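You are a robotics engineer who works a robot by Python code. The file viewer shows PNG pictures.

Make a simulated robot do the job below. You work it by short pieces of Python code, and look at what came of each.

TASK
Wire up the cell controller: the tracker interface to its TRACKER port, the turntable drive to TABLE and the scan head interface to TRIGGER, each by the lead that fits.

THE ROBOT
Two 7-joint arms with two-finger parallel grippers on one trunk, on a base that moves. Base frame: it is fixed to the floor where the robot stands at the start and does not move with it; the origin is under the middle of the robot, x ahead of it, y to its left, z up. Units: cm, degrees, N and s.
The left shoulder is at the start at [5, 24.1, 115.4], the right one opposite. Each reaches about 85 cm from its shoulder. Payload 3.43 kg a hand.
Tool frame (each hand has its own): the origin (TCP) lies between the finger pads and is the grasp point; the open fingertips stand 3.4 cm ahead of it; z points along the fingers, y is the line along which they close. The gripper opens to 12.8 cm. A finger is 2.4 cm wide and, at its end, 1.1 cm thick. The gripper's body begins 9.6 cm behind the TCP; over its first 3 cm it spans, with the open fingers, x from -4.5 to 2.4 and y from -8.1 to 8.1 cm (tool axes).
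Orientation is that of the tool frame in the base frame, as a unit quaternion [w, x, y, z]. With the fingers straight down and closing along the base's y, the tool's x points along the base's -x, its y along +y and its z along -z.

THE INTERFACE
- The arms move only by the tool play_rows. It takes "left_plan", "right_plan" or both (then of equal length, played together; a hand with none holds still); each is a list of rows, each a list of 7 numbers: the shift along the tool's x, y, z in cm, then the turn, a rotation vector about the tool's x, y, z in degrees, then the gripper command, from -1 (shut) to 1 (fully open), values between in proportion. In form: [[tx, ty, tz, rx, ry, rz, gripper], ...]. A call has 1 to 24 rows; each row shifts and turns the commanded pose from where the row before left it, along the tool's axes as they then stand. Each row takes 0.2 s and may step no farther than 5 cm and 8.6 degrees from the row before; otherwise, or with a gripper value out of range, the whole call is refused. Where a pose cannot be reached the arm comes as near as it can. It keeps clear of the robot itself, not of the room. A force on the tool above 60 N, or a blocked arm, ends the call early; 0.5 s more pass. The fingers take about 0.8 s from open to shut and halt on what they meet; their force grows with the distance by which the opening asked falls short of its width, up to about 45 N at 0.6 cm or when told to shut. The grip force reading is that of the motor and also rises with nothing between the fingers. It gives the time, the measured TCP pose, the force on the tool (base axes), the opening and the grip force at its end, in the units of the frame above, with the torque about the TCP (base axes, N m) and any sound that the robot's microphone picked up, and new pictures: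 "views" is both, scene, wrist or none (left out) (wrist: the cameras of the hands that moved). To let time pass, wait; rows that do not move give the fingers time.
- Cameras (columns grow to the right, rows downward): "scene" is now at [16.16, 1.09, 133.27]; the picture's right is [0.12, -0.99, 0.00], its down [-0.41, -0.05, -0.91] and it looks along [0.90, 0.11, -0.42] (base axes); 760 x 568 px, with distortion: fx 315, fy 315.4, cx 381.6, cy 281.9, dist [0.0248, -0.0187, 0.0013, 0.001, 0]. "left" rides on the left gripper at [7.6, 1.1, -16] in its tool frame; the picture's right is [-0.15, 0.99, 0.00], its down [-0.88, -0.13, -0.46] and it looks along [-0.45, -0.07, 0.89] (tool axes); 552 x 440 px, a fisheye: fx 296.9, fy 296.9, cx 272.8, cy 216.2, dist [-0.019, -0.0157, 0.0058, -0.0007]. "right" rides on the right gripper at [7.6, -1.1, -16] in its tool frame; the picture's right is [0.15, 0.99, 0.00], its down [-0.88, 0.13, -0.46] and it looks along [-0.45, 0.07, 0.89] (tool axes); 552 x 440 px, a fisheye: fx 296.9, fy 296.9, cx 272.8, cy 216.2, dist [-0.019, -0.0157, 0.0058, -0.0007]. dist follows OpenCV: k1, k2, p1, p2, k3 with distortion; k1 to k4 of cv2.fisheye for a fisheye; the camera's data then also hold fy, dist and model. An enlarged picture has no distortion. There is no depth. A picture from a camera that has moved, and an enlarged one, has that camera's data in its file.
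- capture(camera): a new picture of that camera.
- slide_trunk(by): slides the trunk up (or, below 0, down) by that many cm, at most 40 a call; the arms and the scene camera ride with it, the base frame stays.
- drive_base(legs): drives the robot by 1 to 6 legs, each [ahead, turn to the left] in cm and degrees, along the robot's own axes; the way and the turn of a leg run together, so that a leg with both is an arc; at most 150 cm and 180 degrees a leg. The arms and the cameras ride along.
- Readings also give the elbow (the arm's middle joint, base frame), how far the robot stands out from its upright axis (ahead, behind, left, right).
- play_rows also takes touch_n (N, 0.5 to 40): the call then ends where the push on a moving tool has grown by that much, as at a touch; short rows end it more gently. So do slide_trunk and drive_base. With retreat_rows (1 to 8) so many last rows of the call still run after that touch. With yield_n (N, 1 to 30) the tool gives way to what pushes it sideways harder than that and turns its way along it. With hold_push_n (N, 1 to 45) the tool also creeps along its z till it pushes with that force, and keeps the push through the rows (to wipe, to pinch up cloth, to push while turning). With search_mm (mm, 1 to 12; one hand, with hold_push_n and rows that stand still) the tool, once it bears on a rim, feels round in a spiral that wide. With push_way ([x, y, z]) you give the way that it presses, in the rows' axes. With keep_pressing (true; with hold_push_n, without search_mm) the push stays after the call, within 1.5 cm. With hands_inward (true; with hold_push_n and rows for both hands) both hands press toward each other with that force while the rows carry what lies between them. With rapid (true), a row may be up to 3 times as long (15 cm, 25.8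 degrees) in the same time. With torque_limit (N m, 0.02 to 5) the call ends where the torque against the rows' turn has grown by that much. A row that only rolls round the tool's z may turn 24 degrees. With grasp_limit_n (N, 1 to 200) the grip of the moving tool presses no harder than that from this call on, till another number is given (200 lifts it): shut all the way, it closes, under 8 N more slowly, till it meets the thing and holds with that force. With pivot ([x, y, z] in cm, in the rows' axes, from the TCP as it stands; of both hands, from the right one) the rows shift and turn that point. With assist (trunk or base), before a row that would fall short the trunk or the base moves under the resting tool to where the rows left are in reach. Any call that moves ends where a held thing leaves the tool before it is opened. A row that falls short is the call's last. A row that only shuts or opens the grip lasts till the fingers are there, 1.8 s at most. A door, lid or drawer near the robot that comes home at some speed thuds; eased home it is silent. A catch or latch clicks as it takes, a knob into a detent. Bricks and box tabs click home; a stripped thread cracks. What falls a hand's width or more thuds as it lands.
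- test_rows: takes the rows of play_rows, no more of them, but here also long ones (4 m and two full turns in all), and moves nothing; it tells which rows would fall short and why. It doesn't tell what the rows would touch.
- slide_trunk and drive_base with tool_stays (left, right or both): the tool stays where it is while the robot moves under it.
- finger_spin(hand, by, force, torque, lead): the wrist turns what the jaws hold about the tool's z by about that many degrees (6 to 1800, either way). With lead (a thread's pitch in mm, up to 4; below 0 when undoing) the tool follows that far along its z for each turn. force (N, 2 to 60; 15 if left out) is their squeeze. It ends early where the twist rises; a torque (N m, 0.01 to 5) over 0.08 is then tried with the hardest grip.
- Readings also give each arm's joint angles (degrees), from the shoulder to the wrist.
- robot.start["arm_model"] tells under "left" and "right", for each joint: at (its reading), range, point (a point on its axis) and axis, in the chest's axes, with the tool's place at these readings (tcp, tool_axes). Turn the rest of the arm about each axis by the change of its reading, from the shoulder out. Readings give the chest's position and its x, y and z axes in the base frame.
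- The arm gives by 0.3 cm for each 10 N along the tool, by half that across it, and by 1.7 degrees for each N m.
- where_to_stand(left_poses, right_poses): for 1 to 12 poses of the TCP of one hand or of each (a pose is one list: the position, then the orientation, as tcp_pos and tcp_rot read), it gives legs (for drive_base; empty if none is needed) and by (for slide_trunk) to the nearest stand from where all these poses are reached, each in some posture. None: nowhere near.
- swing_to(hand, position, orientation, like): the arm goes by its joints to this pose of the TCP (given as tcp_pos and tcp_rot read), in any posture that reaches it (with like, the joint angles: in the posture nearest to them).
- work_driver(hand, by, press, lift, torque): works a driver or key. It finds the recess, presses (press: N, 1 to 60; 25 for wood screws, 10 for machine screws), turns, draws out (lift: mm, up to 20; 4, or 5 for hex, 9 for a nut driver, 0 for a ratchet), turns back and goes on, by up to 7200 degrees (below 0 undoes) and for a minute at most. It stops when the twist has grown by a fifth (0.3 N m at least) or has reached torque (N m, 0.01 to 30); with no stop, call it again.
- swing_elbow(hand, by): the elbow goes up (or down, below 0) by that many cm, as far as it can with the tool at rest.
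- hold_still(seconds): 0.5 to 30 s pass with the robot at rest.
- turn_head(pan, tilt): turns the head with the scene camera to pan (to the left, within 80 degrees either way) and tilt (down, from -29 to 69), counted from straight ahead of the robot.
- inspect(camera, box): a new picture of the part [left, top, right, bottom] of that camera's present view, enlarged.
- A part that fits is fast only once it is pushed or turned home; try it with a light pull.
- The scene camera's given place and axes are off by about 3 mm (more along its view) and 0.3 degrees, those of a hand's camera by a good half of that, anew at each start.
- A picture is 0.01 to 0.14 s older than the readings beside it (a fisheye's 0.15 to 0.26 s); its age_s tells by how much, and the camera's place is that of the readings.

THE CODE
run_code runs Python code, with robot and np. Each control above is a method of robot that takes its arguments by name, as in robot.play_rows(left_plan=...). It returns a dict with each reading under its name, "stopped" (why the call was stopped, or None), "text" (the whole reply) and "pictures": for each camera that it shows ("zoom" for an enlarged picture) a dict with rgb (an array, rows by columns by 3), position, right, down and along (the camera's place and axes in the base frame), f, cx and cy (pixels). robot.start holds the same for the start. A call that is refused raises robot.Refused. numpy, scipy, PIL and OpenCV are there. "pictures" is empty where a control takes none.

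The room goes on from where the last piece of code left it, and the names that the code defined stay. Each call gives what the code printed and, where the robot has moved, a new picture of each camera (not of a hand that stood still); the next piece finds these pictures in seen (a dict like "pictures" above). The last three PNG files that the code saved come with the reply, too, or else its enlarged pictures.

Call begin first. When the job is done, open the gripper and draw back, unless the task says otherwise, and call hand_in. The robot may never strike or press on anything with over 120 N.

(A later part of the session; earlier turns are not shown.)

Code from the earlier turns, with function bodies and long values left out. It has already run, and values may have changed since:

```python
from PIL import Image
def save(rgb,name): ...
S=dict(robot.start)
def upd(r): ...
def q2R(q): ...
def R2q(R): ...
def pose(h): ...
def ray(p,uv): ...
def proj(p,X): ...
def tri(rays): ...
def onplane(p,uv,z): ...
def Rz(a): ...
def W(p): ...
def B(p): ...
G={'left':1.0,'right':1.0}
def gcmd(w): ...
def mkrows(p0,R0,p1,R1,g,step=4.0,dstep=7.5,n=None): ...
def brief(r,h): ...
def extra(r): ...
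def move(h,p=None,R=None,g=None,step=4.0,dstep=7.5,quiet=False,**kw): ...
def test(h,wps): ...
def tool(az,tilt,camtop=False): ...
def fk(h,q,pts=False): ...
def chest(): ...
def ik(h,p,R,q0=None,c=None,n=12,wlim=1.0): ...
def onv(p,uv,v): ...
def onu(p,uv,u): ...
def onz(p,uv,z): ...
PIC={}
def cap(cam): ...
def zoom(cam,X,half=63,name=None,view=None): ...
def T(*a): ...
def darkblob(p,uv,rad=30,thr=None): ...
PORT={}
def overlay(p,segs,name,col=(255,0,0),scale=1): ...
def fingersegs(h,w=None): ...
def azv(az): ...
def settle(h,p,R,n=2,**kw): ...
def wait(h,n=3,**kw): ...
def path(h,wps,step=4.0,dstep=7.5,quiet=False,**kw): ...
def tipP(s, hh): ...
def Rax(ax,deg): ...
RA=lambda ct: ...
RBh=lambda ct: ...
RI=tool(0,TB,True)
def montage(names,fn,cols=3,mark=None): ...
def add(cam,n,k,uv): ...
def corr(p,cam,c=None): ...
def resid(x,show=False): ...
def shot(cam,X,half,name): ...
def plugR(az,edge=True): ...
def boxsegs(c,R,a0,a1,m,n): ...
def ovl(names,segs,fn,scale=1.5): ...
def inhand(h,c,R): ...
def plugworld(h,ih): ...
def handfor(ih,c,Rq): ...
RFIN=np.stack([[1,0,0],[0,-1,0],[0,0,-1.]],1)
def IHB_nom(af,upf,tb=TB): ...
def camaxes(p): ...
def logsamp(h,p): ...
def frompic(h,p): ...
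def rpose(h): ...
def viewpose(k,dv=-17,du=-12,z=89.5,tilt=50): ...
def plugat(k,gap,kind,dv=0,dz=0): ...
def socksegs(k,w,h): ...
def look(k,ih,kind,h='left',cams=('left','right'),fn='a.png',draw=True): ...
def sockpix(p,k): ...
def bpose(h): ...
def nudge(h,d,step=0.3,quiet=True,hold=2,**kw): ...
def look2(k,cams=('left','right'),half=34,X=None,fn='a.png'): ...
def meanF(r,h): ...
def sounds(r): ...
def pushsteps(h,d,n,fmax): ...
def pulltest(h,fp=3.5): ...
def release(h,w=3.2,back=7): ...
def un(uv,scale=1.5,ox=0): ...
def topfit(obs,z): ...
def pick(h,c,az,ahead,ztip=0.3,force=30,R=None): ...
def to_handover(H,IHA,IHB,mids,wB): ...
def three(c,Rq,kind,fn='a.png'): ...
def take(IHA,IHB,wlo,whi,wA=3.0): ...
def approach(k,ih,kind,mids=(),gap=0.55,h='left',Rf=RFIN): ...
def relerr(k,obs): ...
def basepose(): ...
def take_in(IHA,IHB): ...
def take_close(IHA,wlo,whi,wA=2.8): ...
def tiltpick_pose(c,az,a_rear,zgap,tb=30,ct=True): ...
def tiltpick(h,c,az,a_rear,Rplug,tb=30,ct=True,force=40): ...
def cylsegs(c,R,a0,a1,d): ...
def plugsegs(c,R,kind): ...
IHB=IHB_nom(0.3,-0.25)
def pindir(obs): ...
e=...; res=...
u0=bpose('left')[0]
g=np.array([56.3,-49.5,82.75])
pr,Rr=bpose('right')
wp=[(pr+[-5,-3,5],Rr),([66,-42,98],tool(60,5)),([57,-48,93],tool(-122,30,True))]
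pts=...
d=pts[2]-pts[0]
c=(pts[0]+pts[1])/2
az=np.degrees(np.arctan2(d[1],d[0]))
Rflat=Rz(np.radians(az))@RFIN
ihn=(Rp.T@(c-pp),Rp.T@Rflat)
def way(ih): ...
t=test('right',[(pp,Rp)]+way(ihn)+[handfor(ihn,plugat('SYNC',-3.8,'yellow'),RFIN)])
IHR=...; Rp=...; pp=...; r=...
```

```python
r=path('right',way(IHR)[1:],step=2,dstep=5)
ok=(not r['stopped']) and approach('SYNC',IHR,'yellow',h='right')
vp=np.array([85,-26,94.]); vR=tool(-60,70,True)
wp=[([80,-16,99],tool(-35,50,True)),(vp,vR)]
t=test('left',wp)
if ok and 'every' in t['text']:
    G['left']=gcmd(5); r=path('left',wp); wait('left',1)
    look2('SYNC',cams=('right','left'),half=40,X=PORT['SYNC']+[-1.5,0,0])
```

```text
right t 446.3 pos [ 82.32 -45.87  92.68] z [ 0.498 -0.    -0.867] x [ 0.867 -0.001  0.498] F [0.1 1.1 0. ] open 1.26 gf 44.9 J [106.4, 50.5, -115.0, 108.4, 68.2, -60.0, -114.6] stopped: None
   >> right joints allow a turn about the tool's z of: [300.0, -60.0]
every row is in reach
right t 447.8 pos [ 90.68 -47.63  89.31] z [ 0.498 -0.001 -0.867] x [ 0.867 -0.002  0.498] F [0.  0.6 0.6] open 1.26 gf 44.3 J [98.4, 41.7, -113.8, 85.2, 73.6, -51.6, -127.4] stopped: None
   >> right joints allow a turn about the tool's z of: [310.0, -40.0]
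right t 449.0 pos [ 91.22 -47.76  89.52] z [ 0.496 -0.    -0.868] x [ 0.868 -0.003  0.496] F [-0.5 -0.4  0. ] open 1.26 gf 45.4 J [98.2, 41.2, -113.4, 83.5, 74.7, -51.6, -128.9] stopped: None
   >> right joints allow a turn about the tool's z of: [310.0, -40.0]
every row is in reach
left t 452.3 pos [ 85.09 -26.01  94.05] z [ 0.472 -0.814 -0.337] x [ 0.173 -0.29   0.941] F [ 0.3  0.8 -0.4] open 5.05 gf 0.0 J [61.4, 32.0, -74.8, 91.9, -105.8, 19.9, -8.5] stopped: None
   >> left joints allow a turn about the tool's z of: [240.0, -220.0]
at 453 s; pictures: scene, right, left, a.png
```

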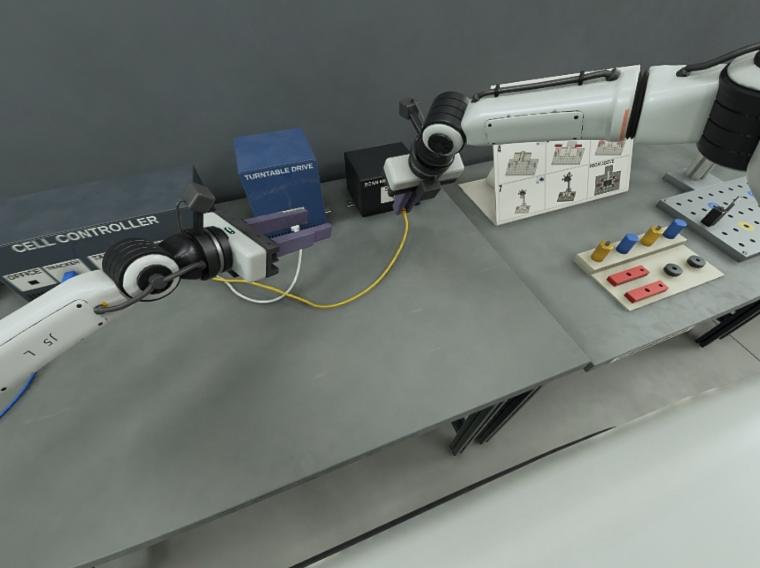

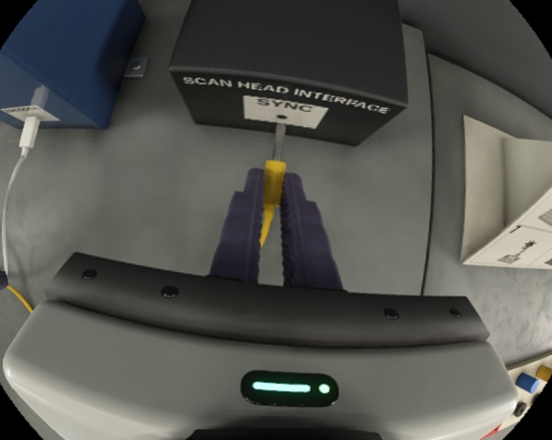

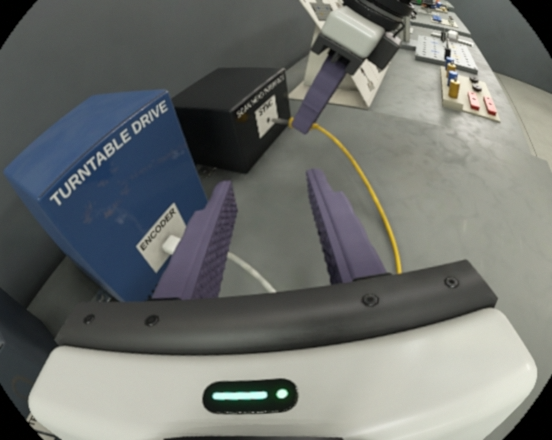

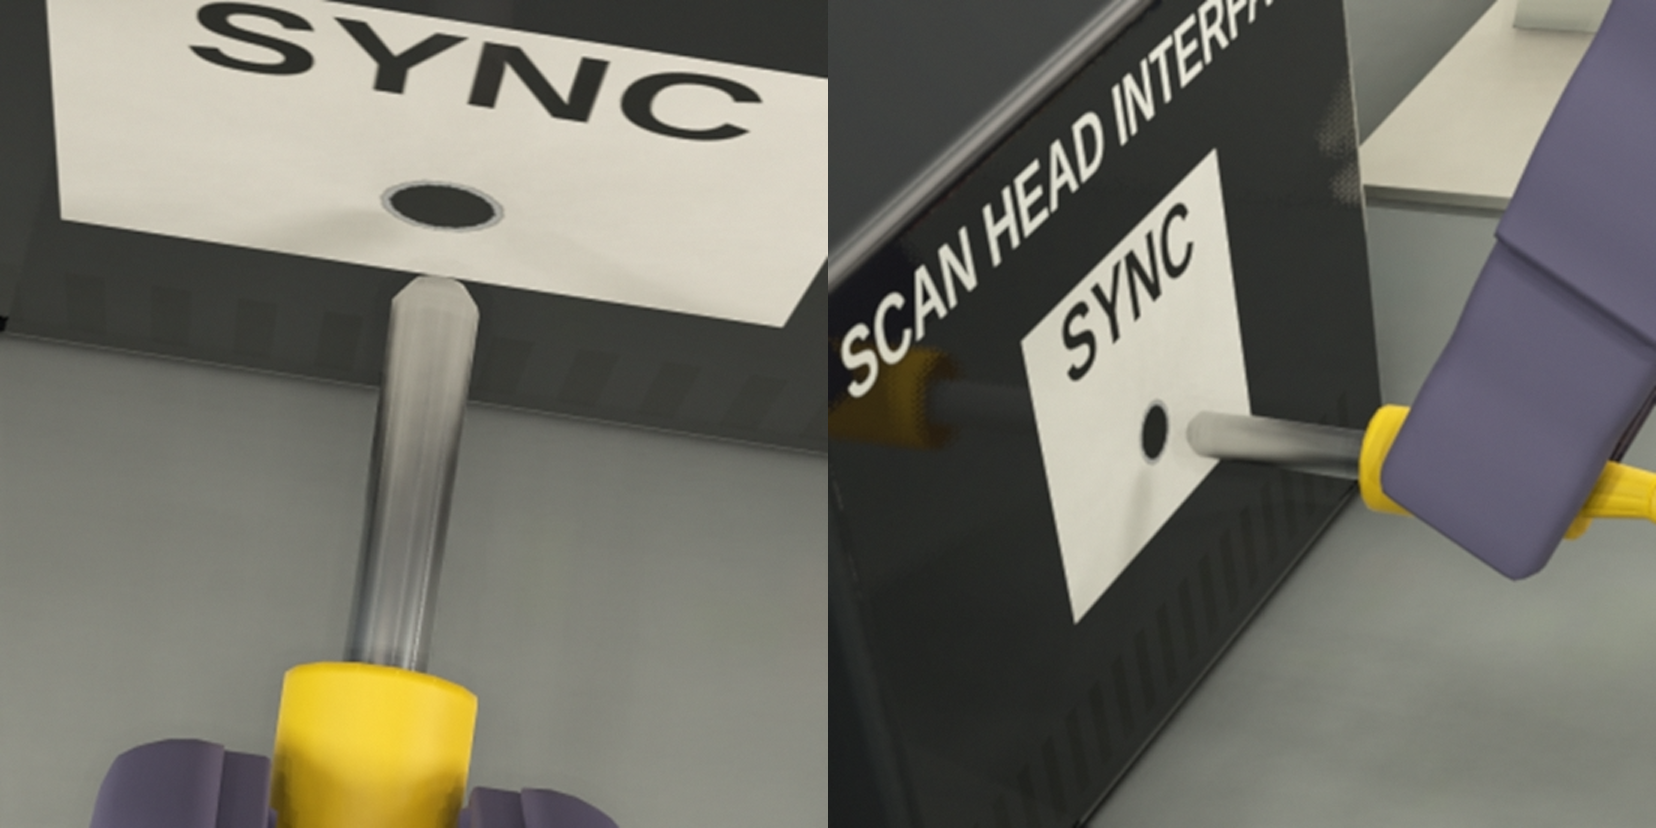

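```python
e,res=relerr('SYNC',[('right',0,(442,206),(0,0,0),(438,284),(0,0,0)),('left',828,(1154,431),(0,0,0),(1193,431),(0,0,0))]); print(e,res)
d=pindir([('right',0,(386,665),(434,315)),('left',828,(1360,453),(1208,433))]); print(d,np.degrees(d[1:]))
nudge('right',[-e[0]-0.2,-e[1],-e[2]]); look2('SYNC',cams=('right','left'),half=40,X=PORT['SYNC']+[-1.5,0,0])
```

```text
[-0.606 -0.043  0.054] [0.011, 0.011]
[ 1.    -0.009 -0.005] [-0.514 -0.269]
at 454 s; pictures: scene, right, a.png
```

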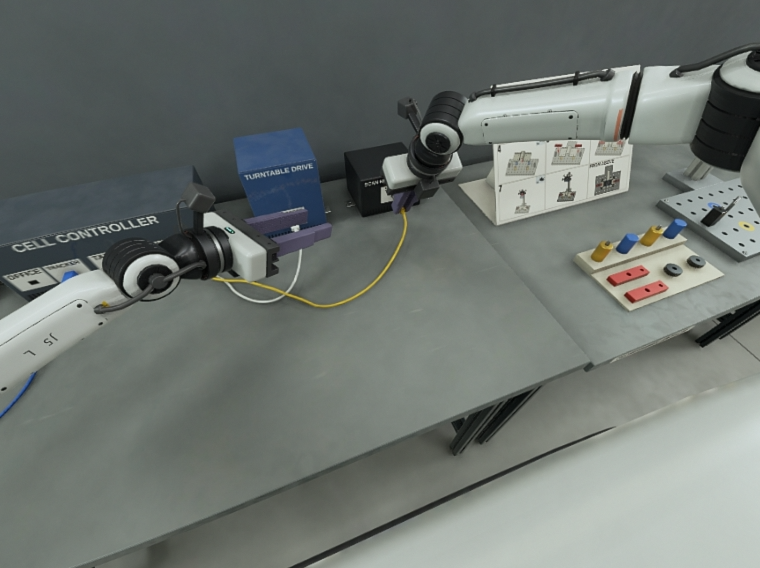

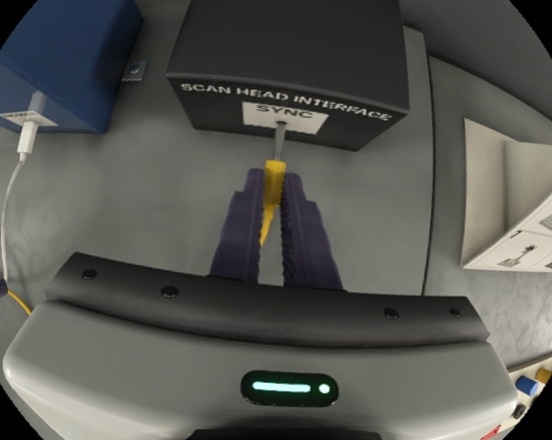

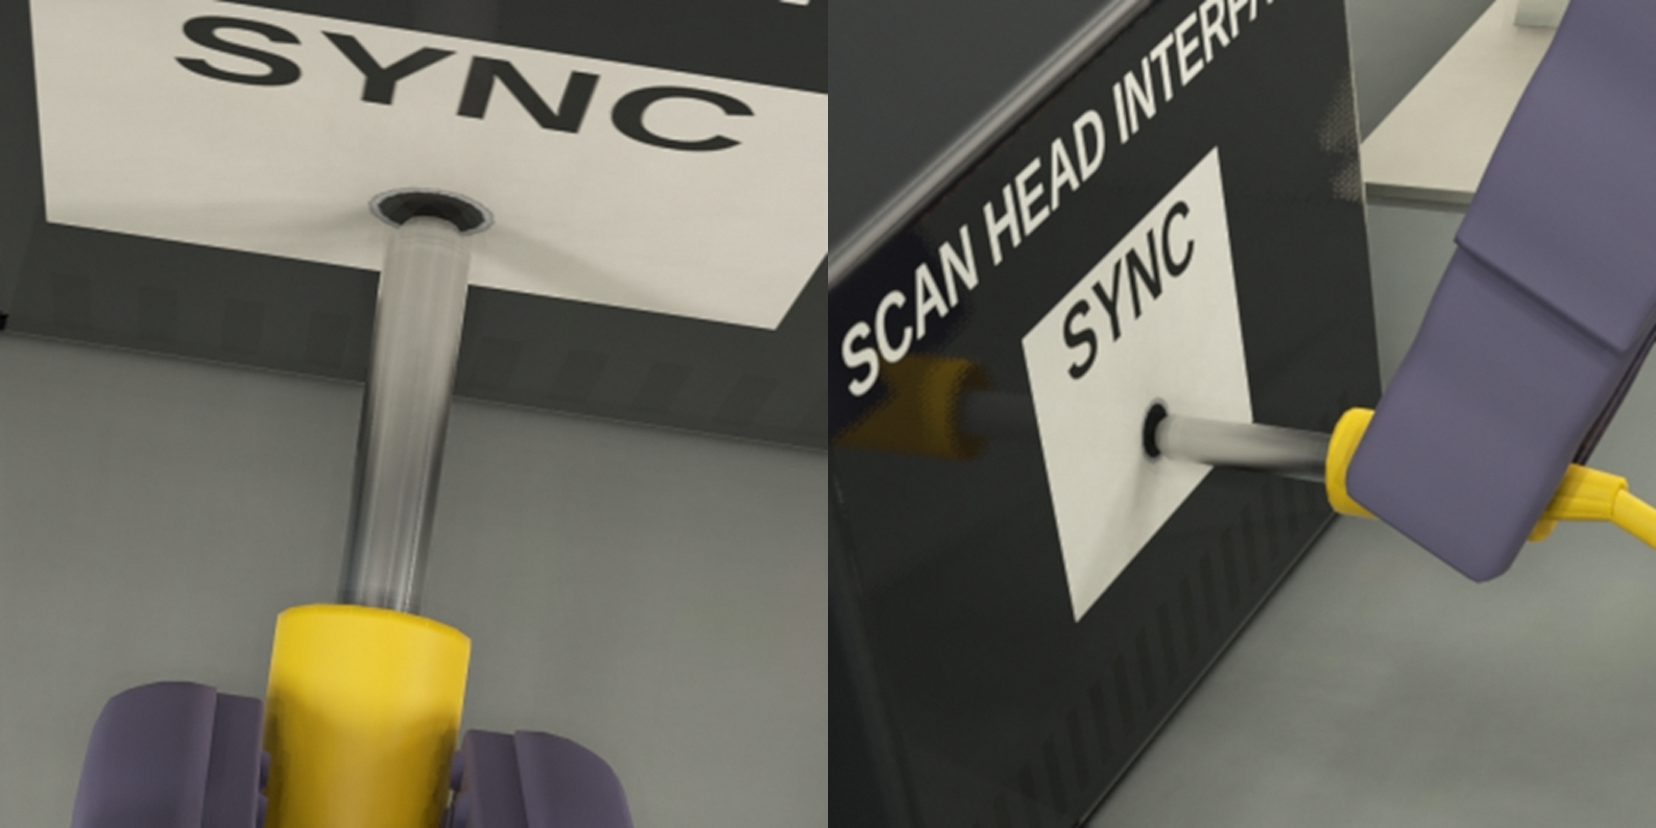

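```python
e,res=relerr('SYNC',[('right',0,(432,211),(0,0,0),(432,224),(0,0,0)),('left',828,(1156,430),(0,0,0),(1162,434),(0,0,0))]); print(e,res)
u0=bpose('right')[0]
nudge('right',[0.05,-e[1],-e[2]],hold=1)
r=nudge('right',[3.0,0,0],step=0.14,quiet=False,hold=1,touch_n=6); d=bpose('right')[0]-u0; print(d,sounds(r))
if d[0]+e[0]>1.4: r=pushsteps('right',[0.15,0,0],18,20)
look2('SYNC',cams=('right','left'),half=40,X=PORT['SYNC']+[-1.5,0,0])
```

```text
[-0.073 -0.017 -0.064] [0.005, 0.005]
right t 457.9 pos [ 93.66 -47.7   89.56] z [ 0.498 -0.001 -0.867] x [ 0.867 -0.002  0.498] F [ 0.  -1.3 -0.2] open 1.26 gf 44.9 J [97.8, 37.4, -113.4, 76.0, 78.8, -50.7, -133.6] stopped: stopped in row 17 (right hand): the force on the tool changed by as much as was asked; the commanded pose now lies on the row's line, as far along as the tool got
   >> right joints allow a turn about the tool's z of: [310.0, -40.0]
   >> stopped in row 17 (right hand): the force on the tool changed by as much as was asked; the commanded pose now lies on the row's line, as far along as the tool got
[ 1.933 -0.065  0.035] []
0 [ 93.66 -47.68  89.55] F [-3.1 -2.4  0.2] open 1.25 [] None
1 [ 93.67 -47.68  89.55] F [-3.6 -2.6 -0.3] open 1.25 [] None
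2 [ 93.72 -47.69  89.51] F [-7.3 -2.3  0.5] open 1.25 [] None
3 [ 93.73 -47.68  89.5 ] F [-10.2  -2.4   1. ] open 1.25 [] None
4 [ 93.87 -47.76  89.48] F [-13.7  -2.5   2.3] open 1.25 [] None
5 [ 94.11 -47.76  89.54] F [-9.9 -1.5  0.2] open 1.25 [] None
6 [ 94.2  -47.71  89.56] F [-10.   -2.1   0.8] open 1.25 [] None
7 [ 94.33 -47.75  89.51] F [-9.9 -2.1  1.8] open 1.25 [] None
8 [ 94.48 -47.74  89.56] F [-9.8 -2.4  2.1] open 1.25 [] None
9 [ 94.74 -47.71  89.47] F [-9.7 -2.4  1.7] open 1.25 ['heard: snap'] None
10 [ 94.74 -47.71  89.47] F [-9.3 -2.5  1.9] open 1.25 [] None
11 [ 94.87 -47.74  89.58] F [-11.8  -2.6   0.9] open 1.25 [] None
12 [ 94.84 -47.76  89.59] F [-14.4  -2.6   1.5] open 1.25 [] None
13 [ 94.85 -47.75  89.59] F [-17.7  -3.4   3.8] open 1.25 [] None
14 [ 94.86 -47.74  89.59] F [-20.   -3.6   3.8] open 1.25 [] None
at 471 s; pictures: scene, right, a.png
```

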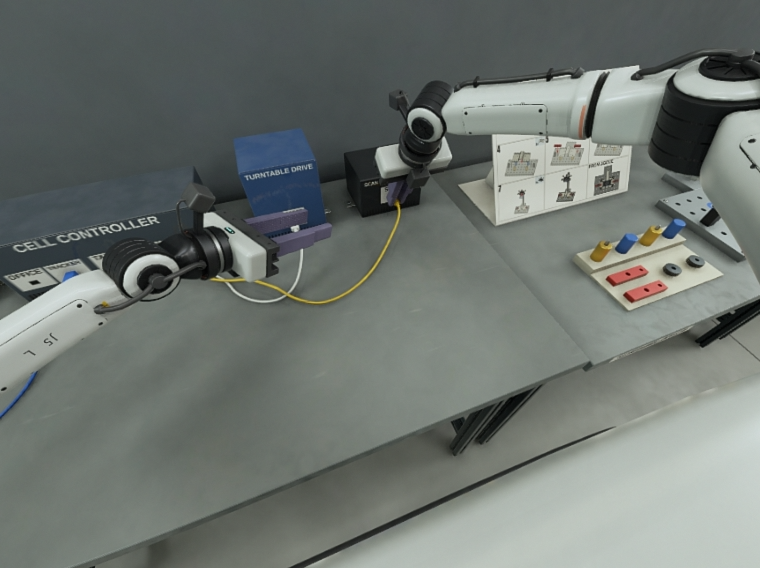

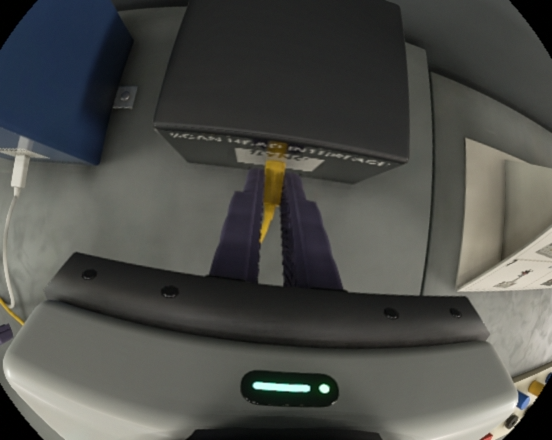

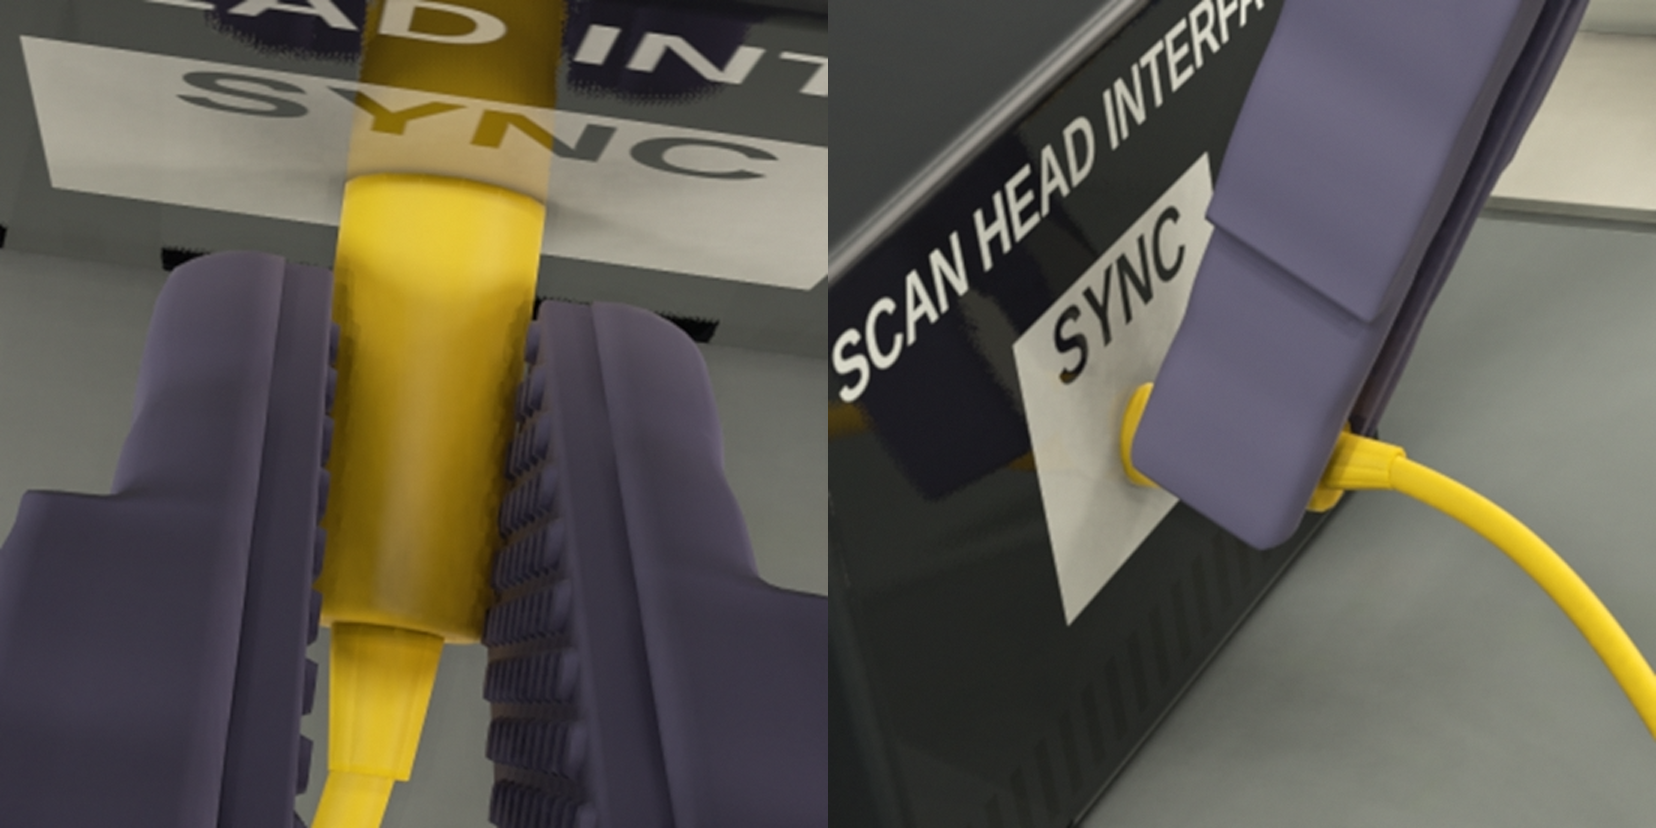

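```python
pulltest('right',2.8)
release('right')
look2('SYNC',cams=('right','left'),half=46,X=PORT['SYNC']+[-1.5,0,0],fn='b.png')
t=test('right',[([76,-54,105],RI)])
if 'every' in t['text']: r=move('right',[76,-54,105],RI); G['right']=1.0; wait('right',1)
wp=[([80,-14,102],tool(-35,50,True)),([74,22,108],tool(0,35,True))]
t=test('left',wp)
if 'every' in t['text']: r=path('left',wp); G['left']=1.0; wait('left',1)
r=upd(robot.hold_still(seconds=2)); print(sounds(r))
r=upd(robot.turn_head(pan=12,tilt=42))
for k in ['DATA','TRACKER','TABLE','ENCODER','TRIGGER','SYNC']: shot('scene',PORT[k]+[-1.5,0,0.5],45,'f_'+k)
montage(['f_'+k for k in ['DATA','TRACKER','TABLE','ENCODER','TRIGGER','SYNC']],'m.png',cols=2)
im=Image.open('m.png'); im.resize((im.width*3//4,im.height*3//4)).save('a.png'); import os; os.remove('m.png')
print(S['left_opening'],S['right_opening'])
```

```text
0 -0.35 [ 94.83 -47.75  89.56] F [-12.2  -3.2   1.2] []
1 -0.35 [ 94.8  -47.78  89.51] F [-4.9 -3.2 -0.2] []
2 -0.2 [ 94.8  -47.82  89.41] F [-0.7 -3.8 -1.9] []
3 -0.1 [ 94.8  -47.83  89.41] F [-0.5 -3.4 -1.8] []
4 -0.1 [ 94.83 -47.8   89.44] F [ 0.2 -2.2 -1.1] []
5 -0.08 [ 94.79 -47.82  89.43] F [ 1.8 -2.5 -2.3] []
6 -0.05 [ 94.84 -47.76  89.46] F [ 3.1 -3.3 -2.3] []
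relaxed [ 1.5 -2.7 -3.2] [ 94.83 -47.78  89.48] []
3.25 []
right t 483.8 pos [ 91.33 -47.55  95.66] z [ 0.509  0.004 -0.861] x [0.861 0.002 0.509] F [0.3 1.  0.1] open 3.25 gf 0.0 J [103.9, 42.3, -110.0, 84.9, 79.1, -58.1, -132.4] stopped: None
   >> right joints allow a turn about the tool's z of: [310.0, -40.0]
every row is in reach
right t 485.3 pos [ 76.28 -53.96 105.18] z [ 0.499 -0.004 -0.867] x [ 0.867 -0.005  0.499] F [-0.6 -0.4 -0.1] open 3.25 gf 0.0 J [121.8, 69.9, -106.6, 116.8, 83.7, -76.5, -132.4] stopped: None
   >> right joints allow a turn about the tool's z of: [300.0, -40.0]
every row is in reach
left t 490.1 pos [ 74.08  22.32 107.94] z [ 0.573 -0.007 -0.819] x [0.819 0.002 0.573] F [-0.5 -0.5 -0.6] open 5.05 gf 0.2 J [70.2, 87.3, -46.3, 113.2, -96.1, 80.6, 25.7] stopped: None
   >> left joints allow a turn about the tool's z of: [190.0, -140.0]
[]
12.82 12.78
at 495 s; pictures: scene, right, left, b.png, a.png
```

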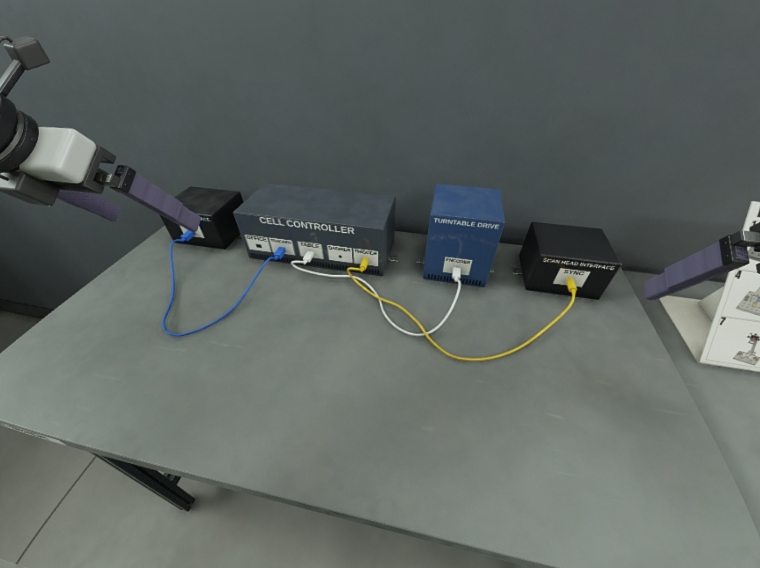

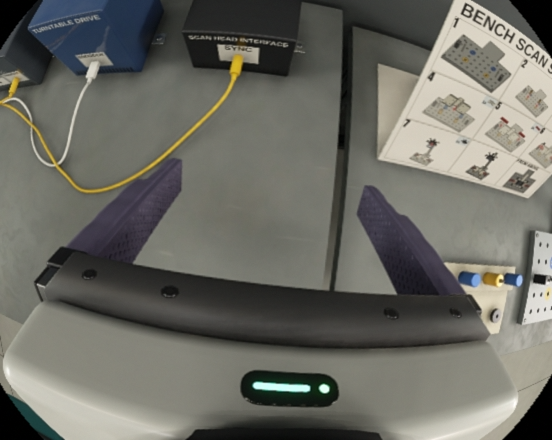

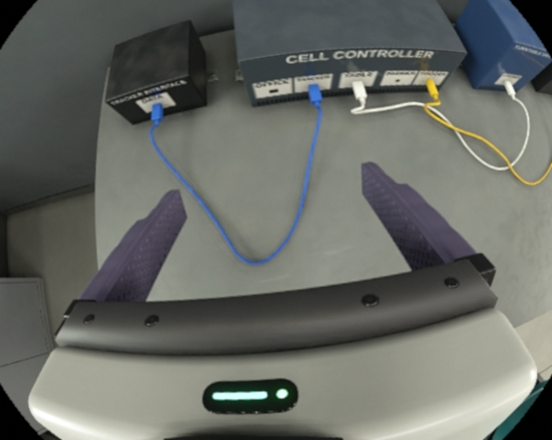

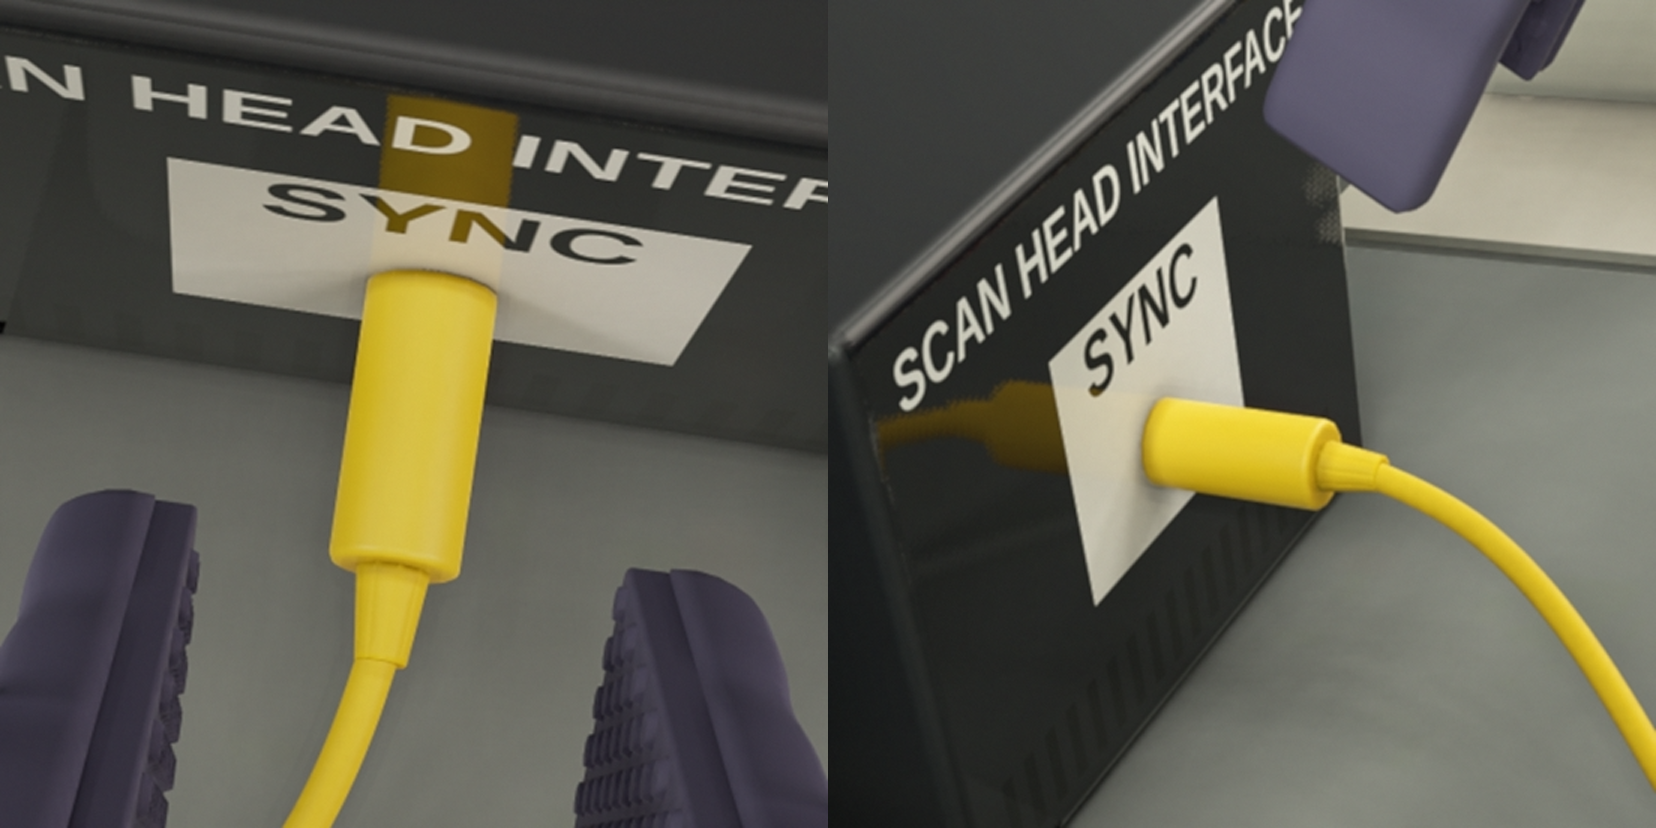

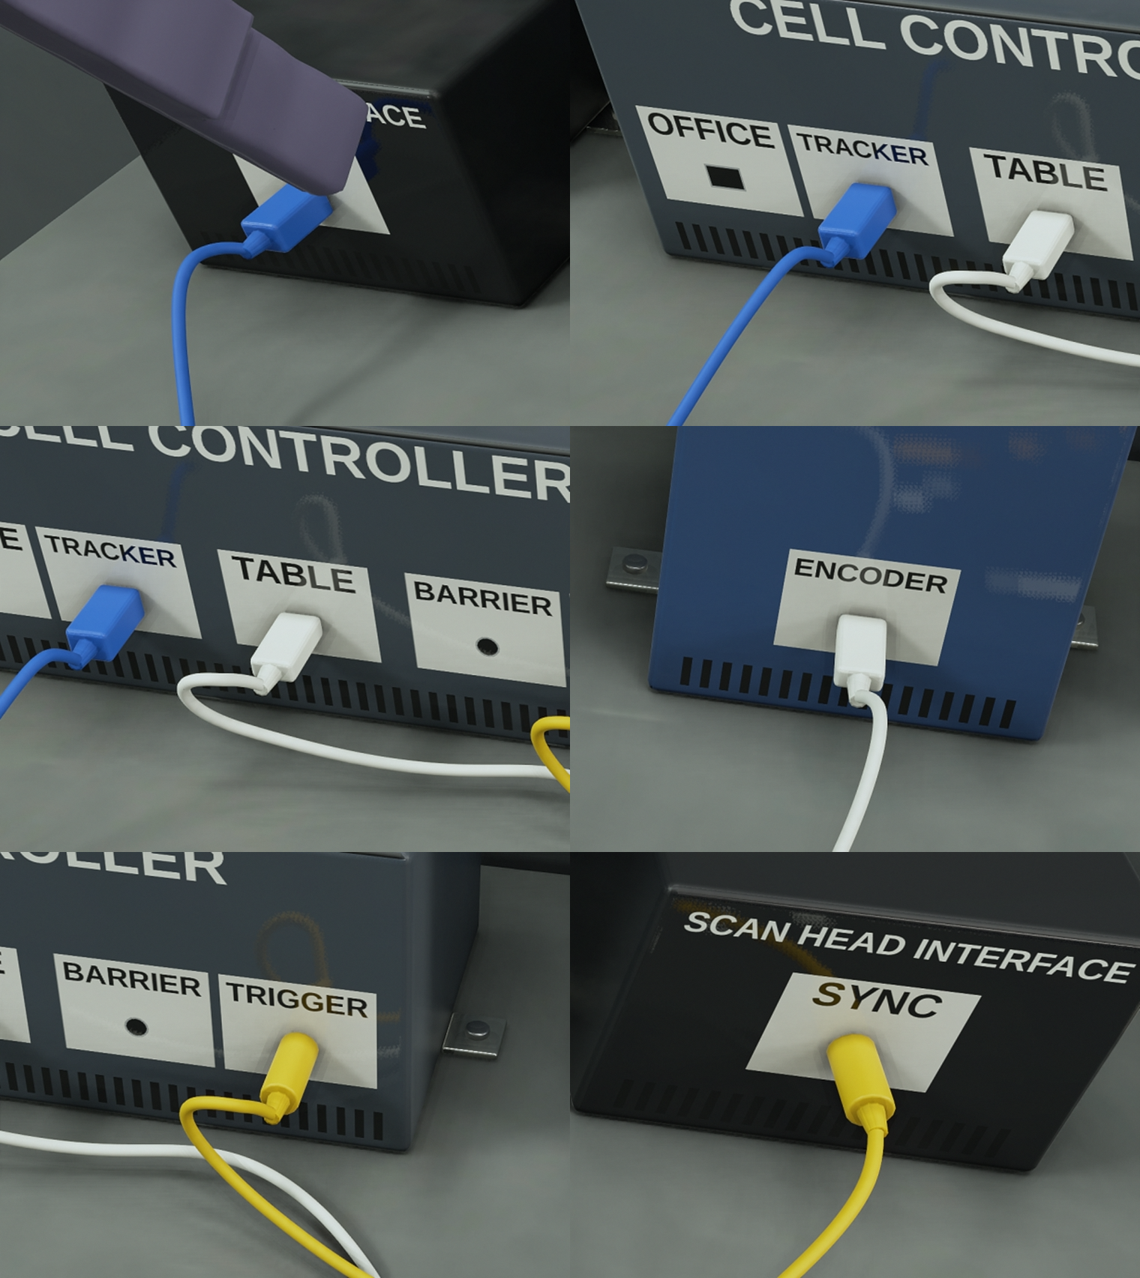

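```python
p=shot('left',PORT['DATA']+[-1.5,0,0],40,'t'); save(p['rgb'],'c.png')
print(bpose('left')[0].round(1),bpose('right')[0].round(1))
```

```text
[ 74.1  22.3 107.9] [ 76.3 -53.9 105.2]
at 495 s; pictures: c.png
```

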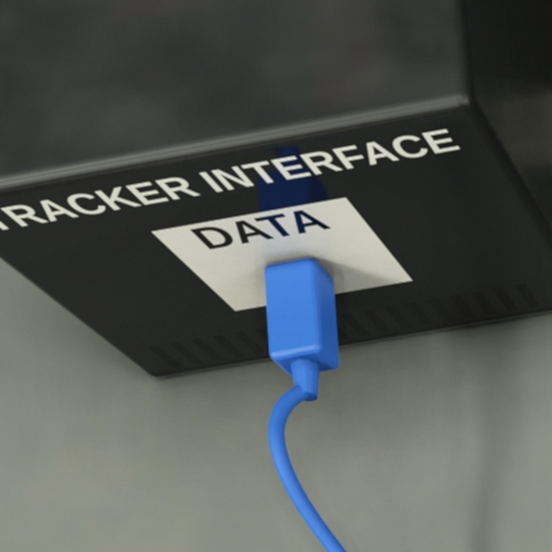

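Request:
hand_in()

```text
Handed in.
```

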